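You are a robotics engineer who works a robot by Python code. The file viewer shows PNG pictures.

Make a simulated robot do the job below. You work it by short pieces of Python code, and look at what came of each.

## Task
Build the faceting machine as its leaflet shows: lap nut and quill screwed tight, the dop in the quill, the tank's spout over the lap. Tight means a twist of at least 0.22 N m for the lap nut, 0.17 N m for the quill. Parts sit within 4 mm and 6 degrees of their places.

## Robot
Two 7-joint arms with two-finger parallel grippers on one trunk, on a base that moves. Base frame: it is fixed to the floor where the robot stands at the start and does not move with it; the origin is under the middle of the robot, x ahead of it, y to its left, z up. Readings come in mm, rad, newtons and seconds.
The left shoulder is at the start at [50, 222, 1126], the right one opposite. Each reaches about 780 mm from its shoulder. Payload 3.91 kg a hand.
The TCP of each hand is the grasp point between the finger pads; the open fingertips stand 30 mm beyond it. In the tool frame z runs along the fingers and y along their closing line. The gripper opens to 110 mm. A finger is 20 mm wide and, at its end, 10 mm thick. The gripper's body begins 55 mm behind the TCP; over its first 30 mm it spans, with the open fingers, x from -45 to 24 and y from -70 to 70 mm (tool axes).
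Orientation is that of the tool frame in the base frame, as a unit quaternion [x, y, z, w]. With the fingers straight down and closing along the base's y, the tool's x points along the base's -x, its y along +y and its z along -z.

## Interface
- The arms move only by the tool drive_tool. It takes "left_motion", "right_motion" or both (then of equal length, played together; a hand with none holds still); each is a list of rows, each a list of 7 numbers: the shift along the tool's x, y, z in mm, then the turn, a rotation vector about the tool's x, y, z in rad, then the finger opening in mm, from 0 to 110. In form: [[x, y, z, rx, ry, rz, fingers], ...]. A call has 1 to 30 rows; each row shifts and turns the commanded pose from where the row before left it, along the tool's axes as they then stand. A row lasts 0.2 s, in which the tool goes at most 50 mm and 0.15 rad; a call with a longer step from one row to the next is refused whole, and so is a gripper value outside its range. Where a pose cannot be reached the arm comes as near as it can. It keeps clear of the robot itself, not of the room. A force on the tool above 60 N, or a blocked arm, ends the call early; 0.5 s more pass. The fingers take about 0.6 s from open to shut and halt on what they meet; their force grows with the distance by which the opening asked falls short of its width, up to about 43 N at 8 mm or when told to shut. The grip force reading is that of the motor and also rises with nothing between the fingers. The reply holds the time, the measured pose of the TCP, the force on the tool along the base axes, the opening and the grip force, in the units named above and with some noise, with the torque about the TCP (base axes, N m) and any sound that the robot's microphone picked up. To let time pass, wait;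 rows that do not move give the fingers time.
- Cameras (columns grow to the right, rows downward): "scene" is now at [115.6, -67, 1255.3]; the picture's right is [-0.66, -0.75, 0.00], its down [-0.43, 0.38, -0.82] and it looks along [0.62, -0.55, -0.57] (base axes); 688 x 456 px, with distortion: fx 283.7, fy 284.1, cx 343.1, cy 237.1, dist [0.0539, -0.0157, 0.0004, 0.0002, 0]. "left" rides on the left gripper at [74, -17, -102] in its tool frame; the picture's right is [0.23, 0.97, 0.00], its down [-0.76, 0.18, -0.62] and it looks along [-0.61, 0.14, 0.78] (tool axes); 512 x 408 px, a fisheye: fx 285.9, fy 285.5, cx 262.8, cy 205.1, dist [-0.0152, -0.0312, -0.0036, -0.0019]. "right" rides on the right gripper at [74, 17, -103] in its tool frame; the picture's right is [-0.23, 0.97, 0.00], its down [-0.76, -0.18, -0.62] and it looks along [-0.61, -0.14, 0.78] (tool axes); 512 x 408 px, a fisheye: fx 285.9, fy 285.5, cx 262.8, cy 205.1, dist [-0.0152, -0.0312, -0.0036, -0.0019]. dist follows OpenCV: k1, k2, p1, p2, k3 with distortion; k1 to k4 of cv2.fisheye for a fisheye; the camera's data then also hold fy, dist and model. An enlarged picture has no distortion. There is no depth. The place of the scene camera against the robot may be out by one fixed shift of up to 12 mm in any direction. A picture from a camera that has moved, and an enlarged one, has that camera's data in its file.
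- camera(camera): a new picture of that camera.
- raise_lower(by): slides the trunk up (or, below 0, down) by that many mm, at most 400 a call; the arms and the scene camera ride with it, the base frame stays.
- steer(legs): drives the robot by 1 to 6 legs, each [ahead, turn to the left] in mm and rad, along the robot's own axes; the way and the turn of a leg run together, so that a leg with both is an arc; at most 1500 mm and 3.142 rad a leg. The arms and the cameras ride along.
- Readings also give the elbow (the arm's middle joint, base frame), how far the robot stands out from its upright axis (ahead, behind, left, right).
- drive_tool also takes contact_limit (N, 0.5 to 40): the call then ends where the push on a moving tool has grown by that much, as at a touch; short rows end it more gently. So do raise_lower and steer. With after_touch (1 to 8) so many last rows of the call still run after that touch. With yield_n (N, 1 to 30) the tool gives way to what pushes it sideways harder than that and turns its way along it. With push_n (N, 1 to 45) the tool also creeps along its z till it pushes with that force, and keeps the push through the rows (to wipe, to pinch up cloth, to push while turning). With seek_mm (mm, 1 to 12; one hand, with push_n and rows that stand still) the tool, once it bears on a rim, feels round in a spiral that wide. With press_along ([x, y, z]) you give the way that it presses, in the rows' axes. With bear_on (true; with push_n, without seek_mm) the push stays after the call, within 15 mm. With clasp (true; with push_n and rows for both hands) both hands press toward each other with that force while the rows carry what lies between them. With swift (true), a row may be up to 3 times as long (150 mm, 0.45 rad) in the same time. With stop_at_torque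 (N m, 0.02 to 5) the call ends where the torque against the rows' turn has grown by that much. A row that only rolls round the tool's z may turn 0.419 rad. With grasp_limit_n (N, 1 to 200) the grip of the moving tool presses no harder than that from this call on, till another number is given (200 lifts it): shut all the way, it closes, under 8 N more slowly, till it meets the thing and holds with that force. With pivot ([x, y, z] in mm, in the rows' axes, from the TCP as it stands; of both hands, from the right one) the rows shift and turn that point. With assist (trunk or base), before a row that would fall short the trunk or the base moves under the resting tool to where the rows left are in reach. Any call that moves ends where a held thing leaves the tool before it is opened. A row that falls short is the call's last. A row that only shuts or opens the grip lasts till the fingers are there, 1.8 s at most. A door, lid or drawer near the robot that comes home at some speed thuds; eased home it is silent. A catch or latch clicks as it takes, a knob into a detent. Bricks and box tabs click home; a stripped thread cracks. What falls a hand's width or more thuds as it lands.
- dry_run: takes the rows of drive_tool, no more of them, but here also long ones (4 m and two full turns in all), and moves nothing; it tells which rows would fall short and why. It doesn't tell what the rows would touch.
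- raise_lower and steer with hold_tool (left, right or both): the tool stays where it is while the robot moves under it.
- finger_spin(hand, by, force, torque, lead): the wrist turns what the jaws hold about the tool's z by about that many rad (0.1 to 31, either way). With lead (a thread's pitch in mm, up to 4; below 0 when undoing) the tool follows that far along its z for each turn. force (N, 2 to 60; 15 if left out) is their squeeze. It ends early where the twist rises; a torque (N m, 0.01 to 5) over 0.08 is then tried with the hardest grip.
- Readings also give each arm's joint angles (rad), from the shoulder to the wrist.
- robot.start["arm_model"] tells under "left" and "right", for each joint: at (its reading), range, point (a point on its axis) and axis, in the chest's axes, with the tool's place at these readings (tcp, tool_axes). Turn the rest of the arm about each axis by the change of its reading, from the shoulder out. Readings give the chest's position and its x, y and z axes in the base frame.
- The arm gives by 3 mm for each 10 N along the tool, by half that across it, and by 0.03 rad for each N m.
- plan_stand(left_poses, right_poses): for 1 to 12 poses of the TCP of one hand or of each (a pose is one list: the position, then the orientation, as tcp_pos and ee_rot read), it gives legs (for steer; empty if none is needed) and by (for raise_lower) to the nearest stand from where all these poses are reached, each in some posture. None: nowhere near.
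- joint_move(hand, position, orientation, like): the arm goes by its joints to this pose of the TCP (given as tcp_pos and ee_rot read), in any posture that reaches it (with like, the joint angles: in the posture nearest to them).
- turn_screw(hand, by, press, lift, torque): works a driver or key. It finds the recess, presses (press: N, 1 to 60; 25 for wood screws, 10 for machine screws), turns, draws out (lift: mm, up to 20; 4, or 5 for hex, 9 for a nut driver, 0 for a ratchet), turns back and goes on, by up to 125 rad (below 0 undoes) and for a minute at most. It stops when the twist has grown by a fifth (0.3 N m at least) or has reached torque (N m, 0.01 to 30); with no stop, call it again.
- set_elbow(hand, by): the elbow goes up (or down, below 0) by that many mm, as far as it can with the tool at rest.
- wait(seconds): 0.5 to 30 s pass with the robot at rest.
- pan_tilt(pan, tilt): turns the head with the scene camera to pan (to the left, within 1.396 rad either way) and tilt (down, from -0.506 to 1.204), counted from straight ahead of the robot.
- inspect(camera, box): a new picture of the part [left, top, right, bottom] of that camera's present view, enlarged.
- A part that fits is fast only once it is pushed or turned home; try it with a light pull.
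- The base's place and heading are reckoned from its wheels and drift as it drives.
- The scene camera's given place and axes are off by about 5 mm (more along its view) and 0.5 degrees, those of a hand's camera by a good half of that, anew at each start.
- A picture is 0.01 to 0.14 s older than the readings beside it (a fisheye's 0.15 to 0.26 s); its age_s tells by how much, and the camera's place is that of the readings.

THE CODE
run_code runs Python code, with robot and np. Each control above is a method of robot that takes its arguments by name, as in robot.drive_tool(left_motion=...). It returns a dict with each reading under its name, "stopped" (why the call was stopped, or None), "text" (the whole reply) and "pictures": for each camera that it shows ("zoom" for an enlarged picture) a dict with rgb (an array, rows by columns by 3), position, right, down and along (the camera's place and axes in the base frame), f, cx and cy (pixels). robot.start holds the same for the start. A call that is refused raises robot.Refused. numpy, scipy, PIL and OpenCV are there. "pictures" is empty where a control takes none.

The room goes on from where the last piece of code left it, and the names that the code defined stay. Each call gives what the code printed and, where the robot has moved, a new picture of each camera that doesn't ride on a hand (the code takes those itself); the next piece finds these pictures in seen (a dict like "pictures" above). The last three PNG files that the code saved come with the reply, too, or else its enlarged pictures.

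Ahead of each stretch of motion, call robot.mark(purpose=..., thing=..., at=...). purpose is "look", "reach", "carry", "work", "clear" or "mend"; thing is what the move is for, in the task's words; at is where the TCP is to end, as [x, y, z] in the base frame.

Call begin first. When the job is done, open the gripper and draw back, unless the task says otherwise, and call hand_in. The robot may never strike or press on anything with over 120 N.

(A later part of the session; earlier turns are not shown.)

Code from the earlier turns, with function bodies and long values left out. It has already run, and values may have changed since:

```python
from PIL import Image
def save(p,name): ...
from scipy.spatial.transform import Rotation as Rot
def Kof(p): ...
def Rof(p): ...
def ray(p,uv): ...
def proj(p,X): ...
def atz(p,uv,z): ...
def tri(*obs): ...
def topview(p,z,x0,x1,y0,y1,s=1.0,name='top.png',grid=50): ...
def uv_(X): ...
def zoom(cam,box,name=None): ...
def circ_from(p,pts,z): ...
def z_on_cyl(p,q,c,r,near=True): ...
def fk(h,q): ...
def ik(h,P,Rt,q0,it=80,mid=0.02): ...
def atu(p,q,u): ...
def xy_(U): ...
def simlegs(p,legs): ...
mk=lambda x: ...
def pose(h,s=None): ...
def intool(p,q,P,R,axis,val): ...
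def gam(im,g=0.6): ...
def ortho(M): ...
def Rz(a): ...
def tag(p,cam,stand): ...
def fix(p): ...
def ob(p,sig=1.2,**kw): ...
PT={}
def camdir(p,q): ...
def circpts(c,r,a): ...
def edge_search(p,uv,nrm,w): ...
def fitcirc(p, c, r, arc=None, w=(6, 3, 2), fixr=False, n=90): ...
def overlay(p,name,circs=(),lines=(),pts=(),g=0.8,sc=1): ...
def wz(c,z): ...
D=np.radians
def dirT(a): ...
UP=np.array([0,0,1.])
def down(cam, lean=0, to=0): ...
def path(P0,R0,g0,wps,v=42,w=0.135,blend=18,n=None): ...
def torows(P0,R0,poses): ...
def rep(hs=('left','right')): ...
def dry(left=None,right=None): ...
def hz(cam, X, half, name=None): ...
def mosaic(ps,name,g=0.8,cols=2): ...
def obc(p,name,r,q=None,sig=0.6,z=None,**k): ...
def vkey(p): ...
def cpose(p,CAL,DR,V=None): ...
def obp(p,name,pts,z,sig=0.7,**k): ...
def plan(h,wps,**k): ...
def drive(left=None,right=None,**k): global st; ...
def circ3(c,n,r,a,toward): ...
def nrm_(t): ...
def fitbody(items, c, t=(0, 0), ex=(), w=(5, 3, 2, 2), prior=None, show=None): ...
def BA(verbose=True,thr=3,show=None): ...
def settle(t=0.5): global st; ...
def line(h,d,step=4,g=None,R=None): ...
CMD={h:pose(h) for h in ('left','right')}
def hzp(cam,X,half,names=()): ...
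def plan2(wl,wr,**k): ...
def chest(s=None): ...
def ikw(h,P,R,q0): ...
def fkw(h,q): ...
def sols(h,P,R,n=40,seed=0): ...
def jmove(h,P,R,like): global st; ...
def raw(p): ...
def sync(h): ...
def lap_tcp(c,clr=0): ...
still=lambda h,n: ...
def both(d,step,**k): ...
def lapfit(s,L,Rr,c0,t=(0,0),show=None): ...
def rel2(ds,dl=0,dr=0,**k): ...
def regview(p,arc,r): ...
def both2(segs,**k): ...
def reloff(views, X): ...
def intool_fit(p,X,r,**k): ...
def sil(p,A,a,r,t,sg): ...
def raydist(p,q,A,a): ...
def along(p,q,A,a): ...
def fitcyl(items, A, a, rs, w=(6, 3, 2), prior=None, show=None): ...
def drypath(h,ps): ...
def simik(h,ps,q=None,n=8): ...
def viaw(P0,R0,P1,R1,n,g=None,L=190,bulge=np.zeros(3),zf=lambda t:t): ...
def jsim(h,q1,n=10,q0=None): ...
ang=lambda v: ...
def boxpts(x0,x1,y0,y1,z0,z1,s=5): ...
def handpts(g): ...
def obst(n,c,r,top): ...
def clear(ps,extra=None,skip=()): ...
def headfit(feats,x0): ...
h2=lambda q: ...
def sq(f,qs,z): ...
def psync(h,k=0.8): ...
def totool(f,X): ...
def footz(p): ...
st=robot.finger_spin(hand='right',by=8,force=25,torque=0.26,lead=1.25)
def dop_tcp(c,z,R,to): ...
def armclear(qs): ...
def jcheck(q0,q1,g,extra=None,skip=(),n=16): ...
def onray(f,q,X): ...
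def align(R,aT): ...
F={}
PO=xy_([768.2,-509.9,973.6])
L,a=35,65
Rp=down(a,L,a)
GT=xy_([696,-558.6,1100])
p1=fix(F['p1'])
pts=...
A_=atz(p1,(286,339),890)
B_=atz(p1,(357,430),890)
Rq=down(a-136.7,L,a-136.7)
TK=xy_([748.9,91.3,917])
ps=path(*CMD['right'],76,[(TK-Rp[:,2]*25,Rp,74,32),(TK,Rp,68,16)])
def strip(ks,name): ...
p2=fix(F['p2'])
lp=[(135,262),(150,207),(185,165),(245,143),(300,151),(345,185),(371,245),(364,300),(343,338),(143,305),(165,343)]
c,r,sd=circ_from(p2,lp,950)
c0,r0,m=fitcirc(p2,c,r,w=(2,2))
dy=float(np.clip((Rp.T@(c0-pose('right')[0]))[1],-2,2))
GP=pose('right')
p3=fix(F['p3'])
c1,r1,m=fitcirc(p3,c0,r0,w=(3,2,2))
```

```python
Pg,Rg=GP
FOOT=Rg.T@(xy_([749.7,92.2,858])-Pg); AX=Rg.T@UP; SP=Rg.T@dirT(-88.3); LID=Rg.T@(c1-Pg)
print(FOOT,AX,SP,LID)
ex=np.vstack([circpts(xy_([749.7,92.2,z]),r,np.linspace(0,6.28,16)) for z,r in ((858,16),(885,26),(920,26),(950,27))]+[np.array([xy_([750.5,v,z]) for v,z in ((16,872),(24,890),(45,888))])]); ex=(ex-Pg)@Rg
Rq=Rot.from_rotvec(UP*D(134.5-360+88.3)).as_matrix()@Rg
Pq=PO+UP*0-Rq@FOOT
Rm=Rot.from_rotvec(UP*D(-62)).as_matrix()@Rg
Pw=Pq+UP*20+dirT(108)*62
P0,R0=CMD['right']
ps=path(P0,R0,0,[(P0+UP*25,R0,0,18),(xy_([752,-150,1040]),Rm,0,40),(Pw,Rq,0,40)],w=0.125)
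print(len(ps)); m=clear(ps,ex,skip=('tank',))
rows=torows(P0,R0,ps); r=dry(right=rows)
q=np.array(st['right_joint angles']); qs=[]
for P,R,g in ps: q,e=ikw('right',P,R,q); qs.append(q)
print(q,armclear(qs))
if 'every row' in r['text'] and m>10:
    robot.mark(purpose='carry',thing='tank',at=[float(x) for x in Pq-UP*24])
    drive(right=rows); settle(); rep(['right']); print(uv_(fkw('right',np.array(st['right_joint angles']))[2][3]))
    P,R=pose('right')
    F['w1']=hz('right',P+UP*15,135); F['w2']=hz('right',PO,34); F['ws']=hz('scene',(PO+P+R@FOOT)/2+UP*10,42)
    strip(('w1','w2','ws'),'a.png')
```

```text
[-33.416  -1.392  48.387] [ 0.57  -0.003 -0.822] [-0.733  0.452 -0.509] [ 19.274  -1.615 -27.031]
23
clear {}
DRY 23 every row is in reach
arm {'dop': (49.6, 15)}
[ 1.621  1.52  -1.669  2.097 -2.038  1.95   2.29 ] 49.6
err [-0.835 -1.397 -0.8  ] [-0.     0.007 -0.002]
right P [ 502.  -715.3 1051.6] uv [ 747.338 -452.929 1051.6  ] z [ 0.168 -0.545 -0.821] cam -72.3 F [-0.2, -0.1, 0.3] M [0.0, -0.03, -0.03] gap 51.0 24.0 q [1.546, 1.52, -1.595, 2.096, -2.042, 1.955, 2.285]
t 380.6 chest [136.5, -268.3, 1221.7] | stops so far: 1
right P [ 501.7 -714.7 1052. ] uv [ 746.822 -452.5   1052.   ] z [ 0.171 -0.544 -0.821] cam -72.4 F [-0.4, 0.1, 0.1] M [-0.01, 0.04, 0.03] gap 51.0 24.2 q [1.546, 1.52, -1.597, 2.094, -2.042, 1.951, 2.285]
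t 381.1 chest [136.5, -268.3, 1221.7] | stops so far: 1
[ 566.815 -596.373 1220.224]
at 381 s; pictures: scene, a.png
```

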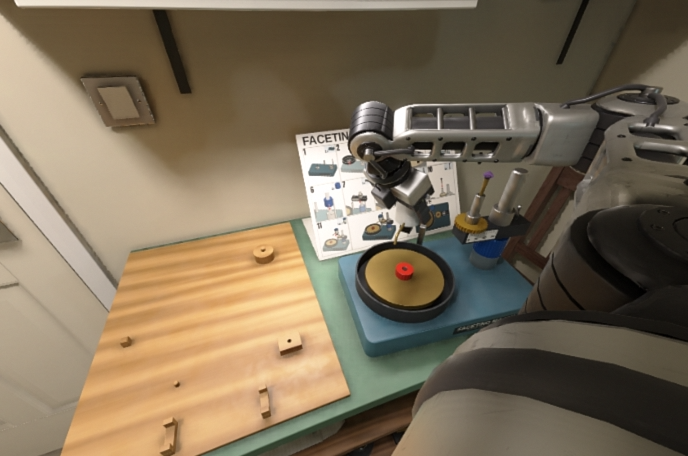

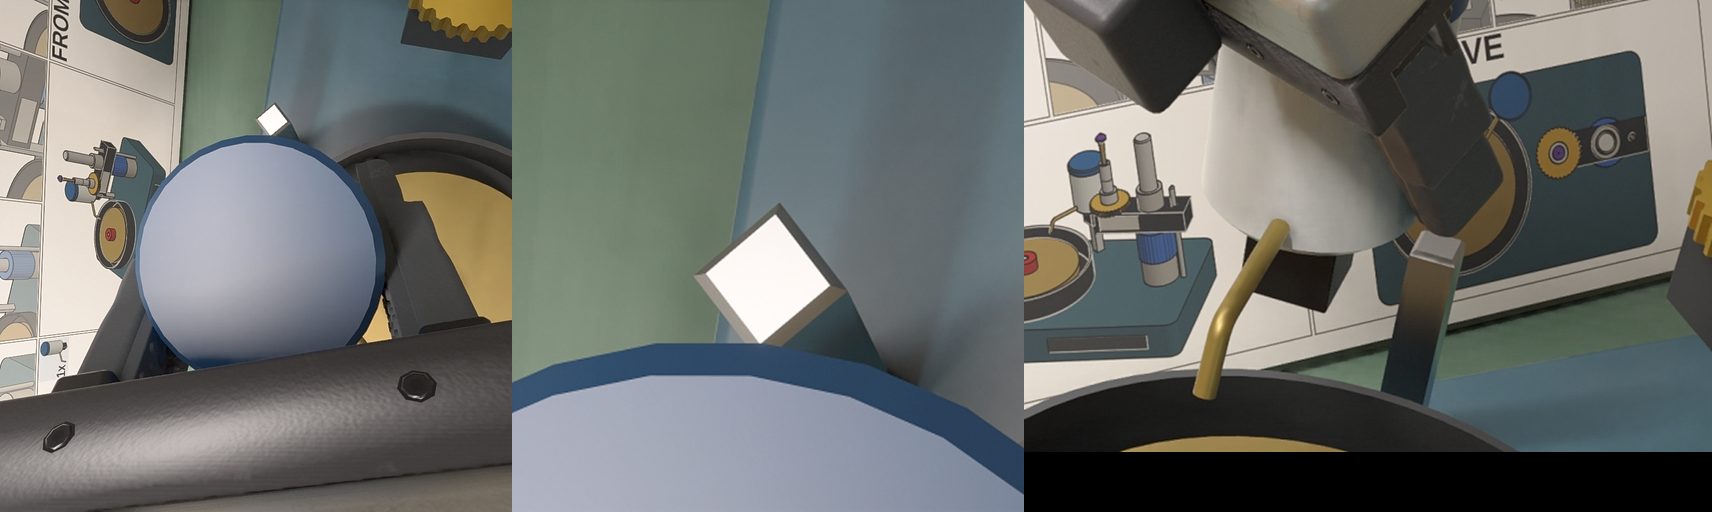

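```python
w1=fix(F['w1']); w2=fix(F['w2']); ws=fix(F['ws']); P,R=pose('right')
cs=[(707-512,276),(777-512,216),(830-512,285),(760-512,344)]
Pc,ya,_=sq(w2,cs,973.6); G=[atz(w2,q,973.6) for q in cs]; print([ang(G[(i+1)%4]-G[i]) for i in range(4)])
print(uv_(tri((w2,np.mean(cs,0)),(ws,(1437-1024,244)))[0]))
Lw=P+R@LID; c2,r2,m=fitcirc(w1,Lw,r1,w=(3,2,2)); print('lid',uv_(Lw),uv_(c2),r2,m)
Fw=P+R@FOOT; s=R@SP; ax=R@AX; t=np.cross(ax,s); print('foot',uv_(Fw),ang(s),uv_(ax))
sqr=lambda c,h,s,t:[c+h*(i*s+j*t) for i,j in ((1,1),(1,-1),(-1,-1),(-1,1),(1,1))]
overlay(ws,'a.png',circs=[(Fw+ax*27,25.5)],lines=[sqr(Fw,10.8,s,t),[Fw+ax*32+s*25.5,Fw+ax*32+s*66,Fw+ax*16.5+s*72.5],sqr(Pc,4.9,dirT(134.5),dirT(44.5))],sc=2)
```

```text
square [ 768.614 -509.325  973.6  ] yaw 44.57 [9.318 9.724 9.331 9.654]
[-135.3872832038997, 134.34696649442571, 44.53861203550458, -45.222609131502566]
[ 768.436 -509.376  973.988]
lid [ 748.549 -452.389 1085.193] [ 748.235 -452.687 1085.193] 24.522575316644907 0.6850768423012126
foot [ 748.083 -452.255  993.194] 134.4192236235649 [0.004 0.002 1.   ]
at 381 s; pictures: a.png
```

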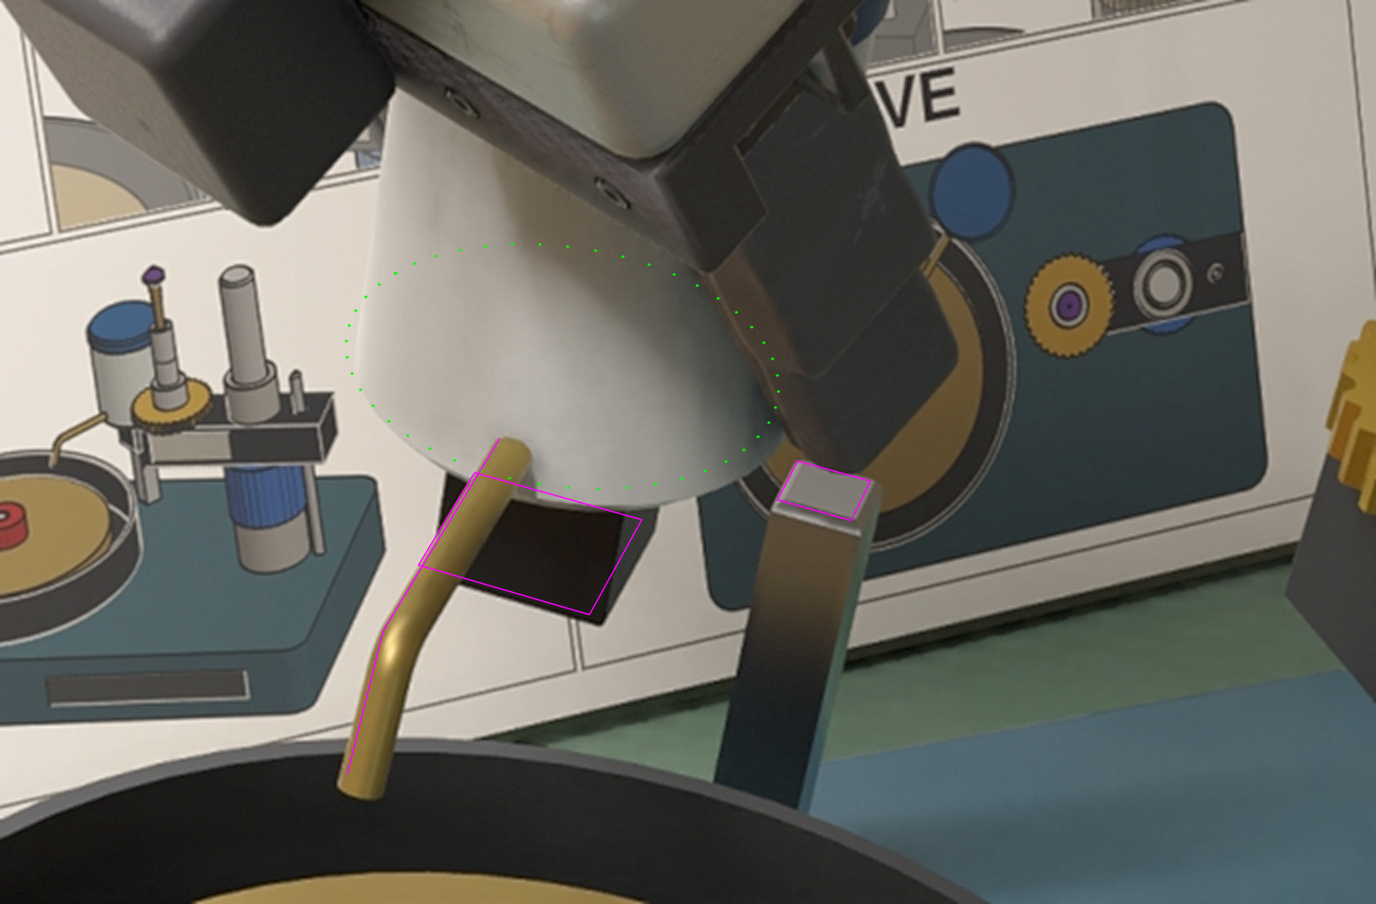

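```python
c,r,sd=circ_from(w1,[(140,258),(155,203),(190,163),(252,142),(310,150),(350,186),(377,250),(368,300),(148,303),(170,340)],Lw[2]); c2,r2,m=fitcirc(w1,c,r,w=(2,2)); print(uv_(c),r,uv_(c2),r2,m)
k1=atz(ws,(604/2,626/2),Fw[2]); k0=Fw+10.8*(s+t); print(uv_(k1),uv_(k0),(k1-k0)@s,(k1-k0)@t,uv_(t))
off=t*1.1+s*0.2
Rt=Rot.from_rotvec(np.cross(ax,UP)).as_matrix()
tgt=Pc+UP*4.5-off-(Rt@R)@FOOT
P0,R0=CMD['right']
ps=path(P0,R0,0,[(tgt+UP*9,Rt@R0,0,22),(tgt,Rt@R0,0,5)])
print([uv_(p+R_@FOOT).round(1).tolist() for p,R_,g in ps]); clear(ps,ex,skip=('tank','post'))
drive(right=torows(P0,R0,ps)); settle(); rep(['right'])
P,R=pose('right'); Fw=P+R@FOOT; s=R@SP; ax=R@AX; t=np.cross(ax,s); print('foot',uv_(Fw),ang(s),uv_(ax),(Fw-Pc)@s,(Fw-Pc)@t)
F['xs']=hz('scene',Pc+UP*5,22); xs=fix(F['xs'])
overlay(xs,'a.png',circs=[(Fw+ax*27,25.5)],lines=[sqr(np.r_[Pc[:2],Fw[2]],10.8,s,t),[Pc-UP*3+6*(s+t),Pc-UP*40+6*(s+t)],[Pc-UP*3+6*(s-t),Pc-UP*40+6*(s-t)]],sc=2,g=0.6)
```

```text
[ 746.558 -453.185 1085.193] 24.778129967370887 [ 746.747 -452.782 1085.193] 24.832933754425603 0.1540901185443359
[ 730.134 -452.764  993.194] [ 732.811 -452.101  993.256] 1.3993631545796021 2.3756251569278595 [-0.714 -0.7    0.004]
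[[751.0, -456.3, 993.0], [756.3, -471.1, 991.3], [762.8, -489.1, 989.3], [768.1, -503.8, 986.7], [769.7, -508.4, 982.9], [769.8, -508.6, 979.4], [769.8, -508.6, 978.1]]
clear {'pan': (39.9, 5), 'dop': (32.6, 4), 'gear': (38.6, 5), 'quill': (35.7, 5)}
err [-0.866 -0.17   0.805] [ 0.    -0.     0.002]
right P [ 497.5 -775.2 1037.7] uv [ 767.314 -509.579 1037.7  ] z [ 0.179 -0.54  -0.822] cam -72.6 F [0.2, -0.2, 0.0] M [0.05, 0.0, 0.01] gap 51.0 24.5 q [1.497, 1.641, -1.599, 1.997, -2.124, 1.799, 2.115]
t 383.5 chest [136.6, -268.3, 1221.8] | stops so far: 1
right P [ 497.7 -775.2 1037.7] uv [ 767.497 -509.498 1037.7  ] z [ 0.179 -0.54  -0.822] cam -72.6 F [-1.0, 0.3, -0.8] M [0.0, -0.01, 0.01] gap 51.0 24.1 q [1.497, 1.639, -1.599, 1.997, -2.124, 1.799, 2.115]
t 384.0 chest [136.6, -268.3, 1221.7] | stops so far: 1
foot [ 769.249 -508.979  978.908] 134.58704781051867 [-0.004 -0.002  1.   ] -0.20682341082138458 -0.7204274427352132
at 384 s; pictures: scene, a.png
```

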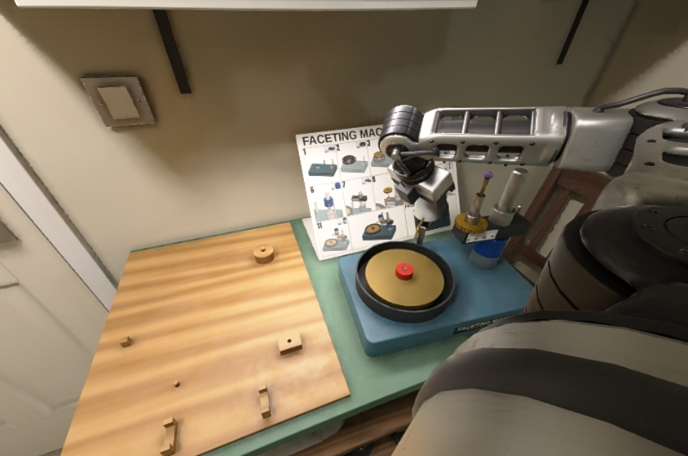

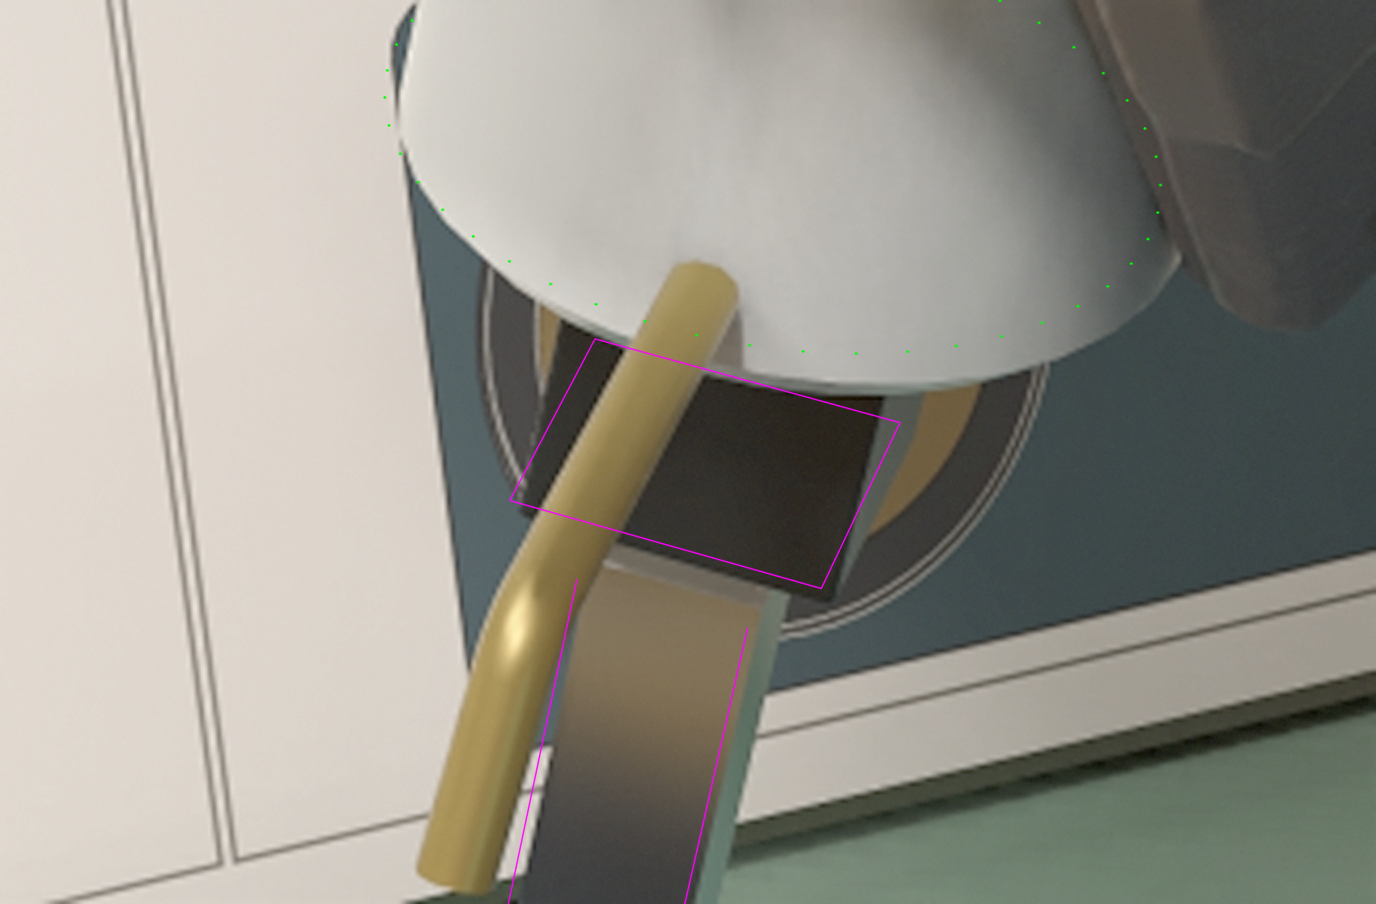

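```python
robot.mark(purpose='carry',thing='tank',at=[float(x) for x in P-UP*30])
drive(right=line('right',-UP*36,step=3),contact_limit=6); settle(); rep(['right'])
P,R=pose('right'); Fw=P+R@FOOT; print('foot',uv_(Fw),(Fw-Pc)@s,(Fw-Pc)@t)
F['ys']=hz('scene',Pc+UP*0,30); F['y1']=hz('right',P+UP*15,135); strip(('ys','y1'),'a.png')
```

```text
right P [ 499.4 -776.4 1009.4] uv [ 769.536 -509.913 1009.4  ] z [ 0.183 -0.542 -0.82 ] cam -72.9 F [1.1, -0.6, 1.9] M [-0.03, -0.02, -0.01] gap 51.0 24.3 q [1.436, 1.625, -1.641, 1.983, -2.157, 1.717, 2.169]
t 386.9 chest [136.4, -268.2, 1221.7] | stops so far: 1 | stopped in row 12 (right hand): the force on the tool changed by as much as was asked; the commanded pose now lies on the row's line, as far along as the tool got
right P [ 499.6 -776.5 1009.4] uv [ 769.76  -509.924 1009.4  ] z [ 0.178 -0.542 -0.821] cam -72.6 F [1.1, -3.1, 0.1] M [-0.09, -0.02, 0.03] gap 51.0 24.1 q [1.436, 1.621, -1.639, 1.979, -2.154, 1.721, 2.166]
t 387.4 chest [136.6, -268.6, 1221.7] | stops so far: 1
foot [ 771.499 -509.524  950.607] -2.1363397052555286 -1.8061921426333047
at 387 s; pictures: scene, a.png
```

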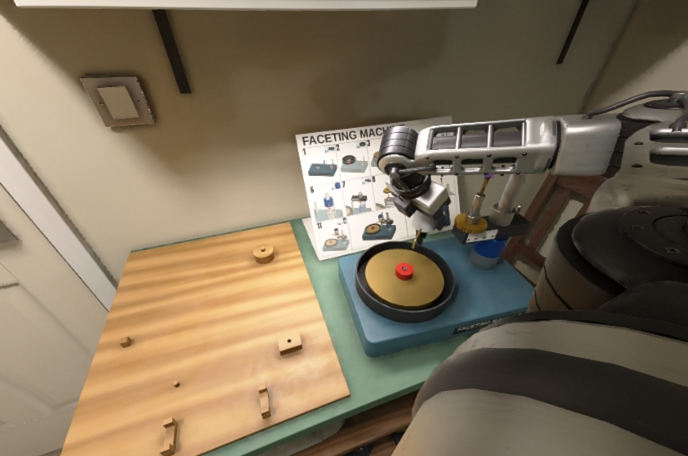

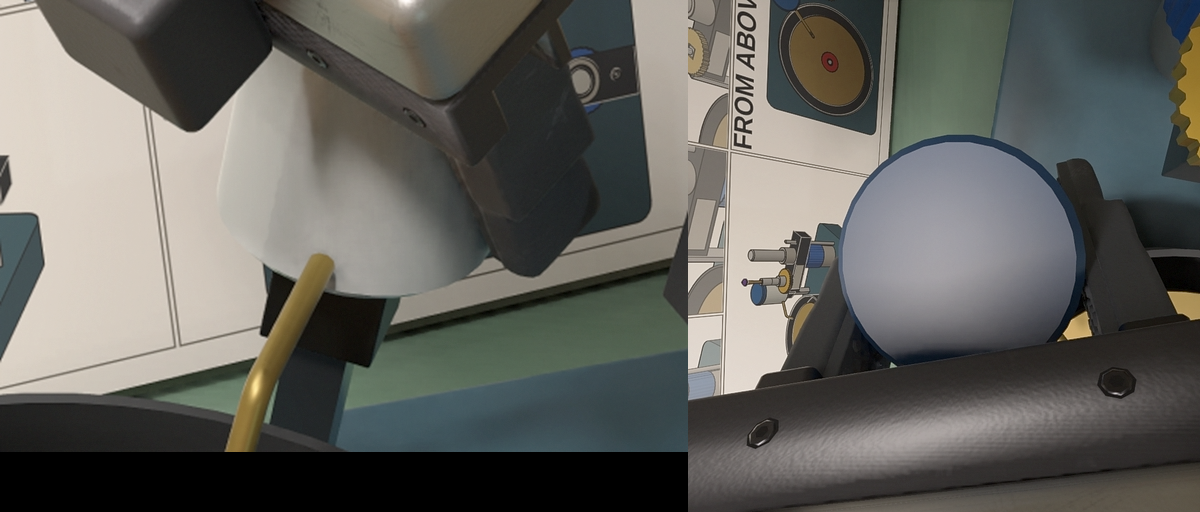

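```python
P0,R0=CMD['right']
robot.mark(purpose='clear',thing='tank',at=[float(x) for x in P0-R0[:,2]*150])
drive(right=[[0,0,0,0,0,0,64]])
F['zs']=hz('scene',Pc+UP*0,30); strip(('ys','zs'),'a.png')
for k in ('ys','zs'):
    f=fix(F[k]); 
    for z in (973,975):
        c,r,m=fitcirc(f,np.r_[Pc[:2],z],25.5,arc=[(-80,-25),(10,55)],w=(8,4,2),fixr=True); print(k,uv_(c),m)
```

```text
err [ 0.2  1.3 -1. ] [0.003 0.006 0.001]
right P [ 499.6 -775.1 1008.4] uv [ 769.196 -508.642 1008.4  ] z [ 0.178 -0.542 -0.821] cam -72.6 F [-0.2, 0.6, 0.5] M [0.0, 0.0, 0.01] gap 64.1 0.0 q [1.436, 1.62, -1.639, 1.981, -2.152, 1.721, 2.168]
t 388.1 chest [136.5, -268.2, 1221.7] | stops so far: 1
ys [ 770.904 -511.135  973.   ] 0.219936627233886
ys [ 768.787 -510.686  975.   ] 0.4759216459353641
zs [ 770.974 -510.811  973.   ] 0.2508863952838087
zs [ 769.069 -510.876  975.   ] 0.30348848367159875
at 388 s; pictures: scene, a.png
```

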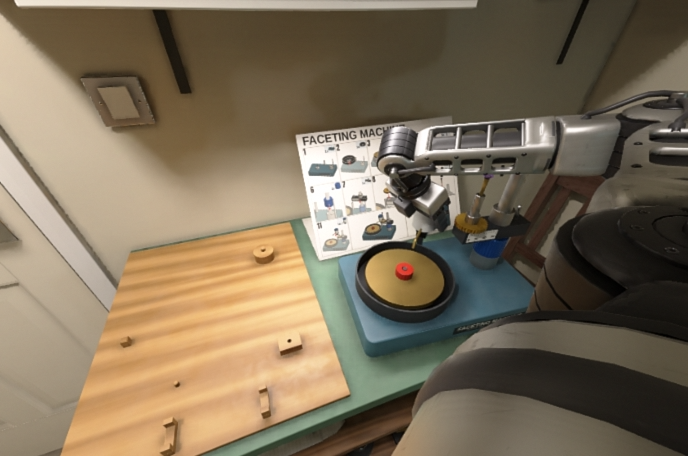

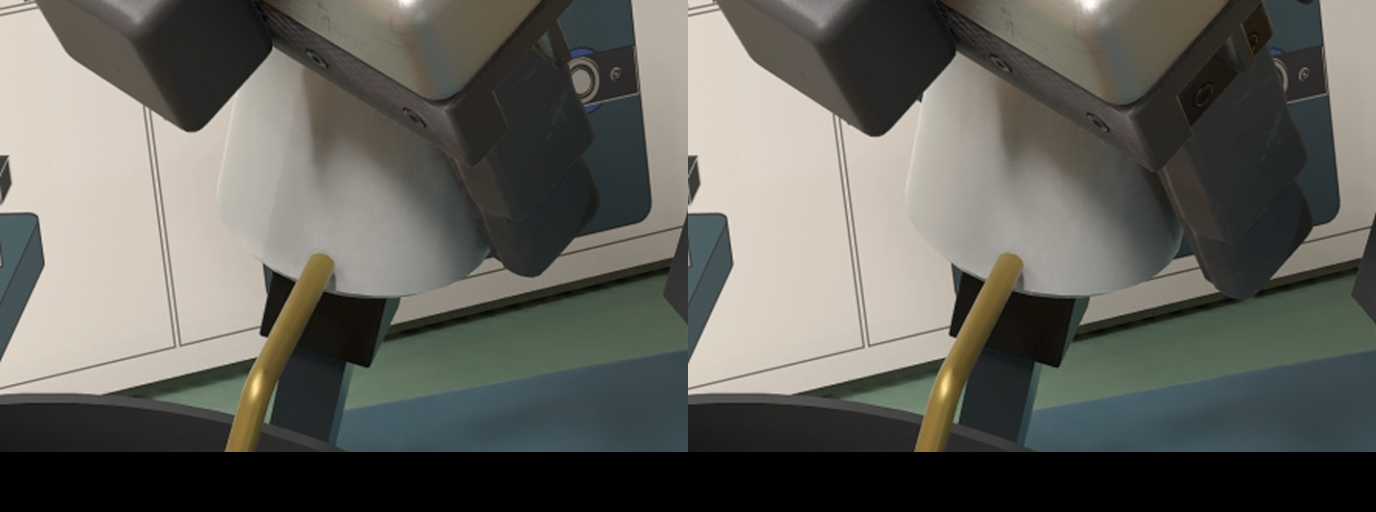

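```python
obst('tank',Pc,27,1042)
P0,R0=CMD['right']
Pe=xy_([690,-330,1150]); Re=down(-45,12,-45)
ps=path(P0,R0,64,[(P0-R0[:,2]*85,R0,66,26),(Pe,Re,72,40)])
m=clear([(P0,R0,64)]+ps,skip=('post',))
q=np.array(st['right_joint angles']); qs=[]
for P,R,g in ps: q,e=ikw('right',P,R,q); qs.append(q)
print(np.array(qs).max(0),armclear(qs),uv_(fkw('right',q)[2][5]))
rows=torows(P0,R0,ps); r=dry(right=rows)
if 'every row' in r['text'] and m>2:
    robot.mark(purpose='clear',thing='tank',at=[float(x) for x in Pe])
    drive(right=rows); settle()
    F['f1']=hz('scene',xy_([700,-520,1000]),115); F['f2']=hz('right',xy_([705,-520,980]),110); F['f3']=hz('scene',xy_([705,-570,1050]),75)
    save(F['f1'],'a.png'); strip(('f2','f3'),'b.png')
```

```text
clear {'dop': (30.5, 0), 'tank': (4.1, 0), 'hstud': (38.8, 0), 'bar0': (18.8, 0), 'bar1': (30.6, 0), 'gear': (14.0, 0), 'quill': (31.7, 0), 'knob': (27.2, 0)}
arm {'dop': (31.8, 0)}
[ 2.576  1.621 -1.52   2.199 -1.389  1.975  2.197] 31.8 [ 661.897 -302.083 1335.851]
DRY 10 every row is in reach
err [-0.558 -0.409 -0.3  ] [-0.002  0.004  0.   ]
right P [ 498.4 -580.1 1149.7] uv [ 689.654 -330.599 1149.7  ] z [ 0.144 -0.15  -0.978] cam -44.9 F [0.6, 0.7, 0.4] M [0.01, 0.02, 0.02] gap 70.4 0.1 q [1.979, 1.367, -1.574, 2.196, -1.445, 1.958, 2.121]
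t 390.5 chest [136.5, -268.2, 1221.8] | stops so far: 1
at 391 s; pictures: scene, a.png, b.png
```

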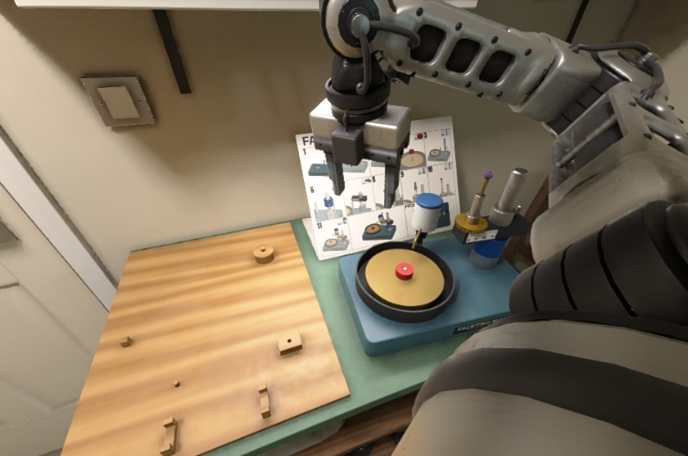

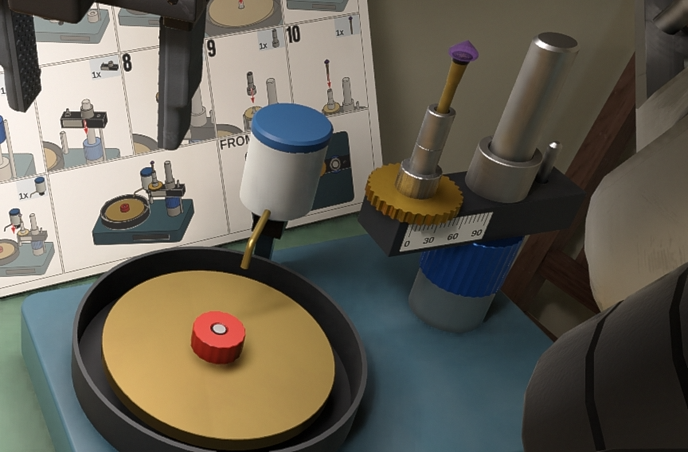

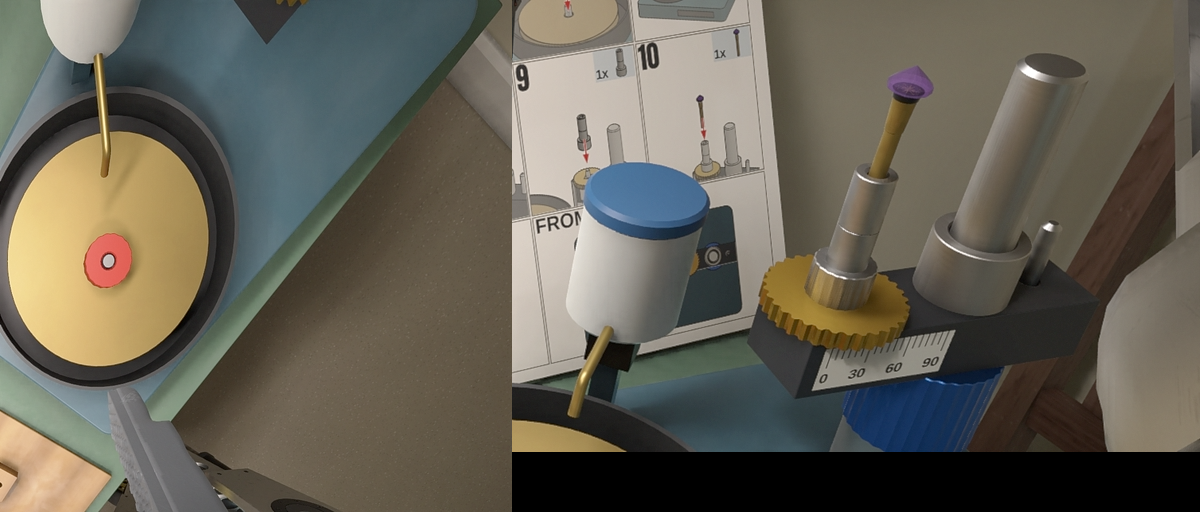

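```python
f1,f2,f3=fix(F['f1']),fix(F['f2']),fix(F['f3'])
tip,e=tri((f1,(245,267)),(f2,(105,175)),(f3,(576-512,413))); print('tip',uv_(tip),e,'from spindle',np.linalg.norm((tip-PT['stud'])[:2]),'dir',ang(tip-Pc))
F['g']=hz('scene',GT,30); g=fix(F['g'])
qa=xy_([696,-558.6,0])
overlay(g,'a.png',circs=[(np.r_[qa[:2],1082],7.5),(np.r_[qa[:2],1120],7.5)],lines=[[np.r_[qa[:2],1060],np.r_[qa[:2],1130]]],sc=1.5)
F['lf']=zoom('scene',[358,208,404,244],'b.png')
F['h']=hz('right',GT,40); strip(('h',),'c.png')
```

```text
tip [ 717.808 -458.72   966.266] [0.3, 1.2, 1.0] from spindle 46.70202943535155 dir 135.11378352889133
at 391 s; pictures: a.png, b.png, c.png
```

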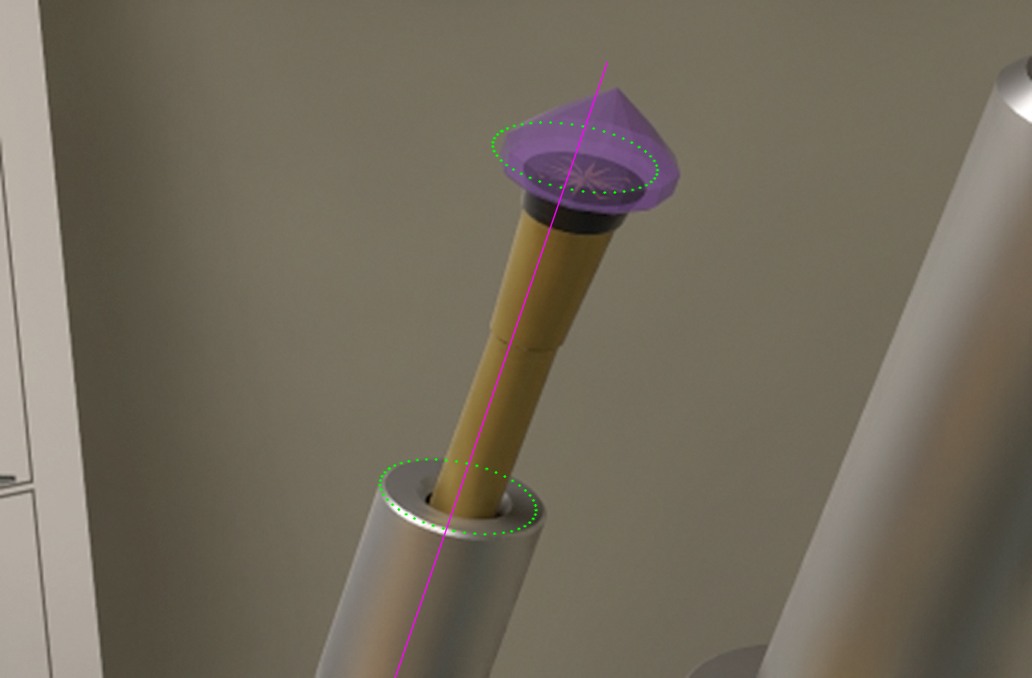

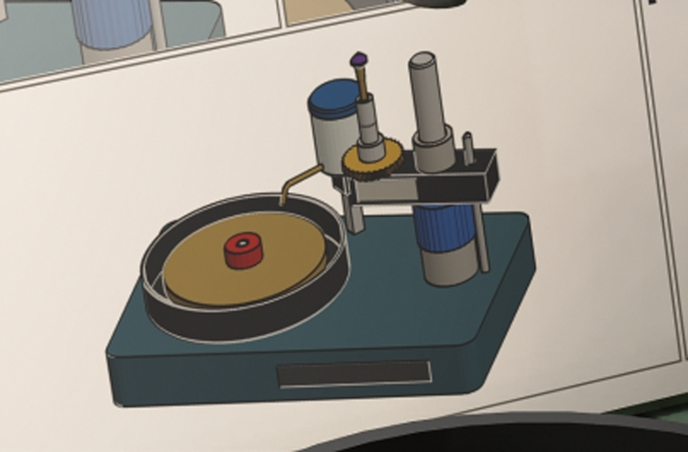

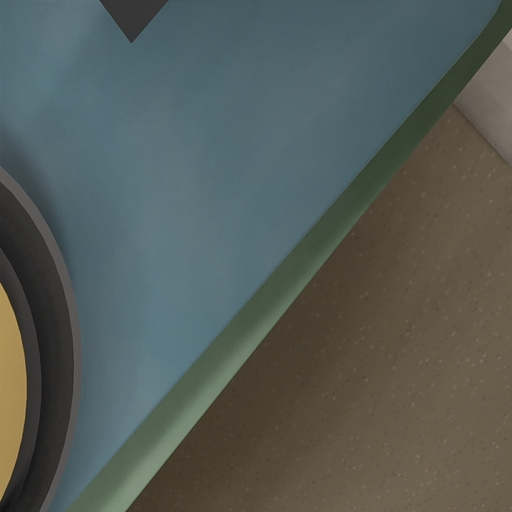

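Request:
hand_in()

```text
Handed in.
```

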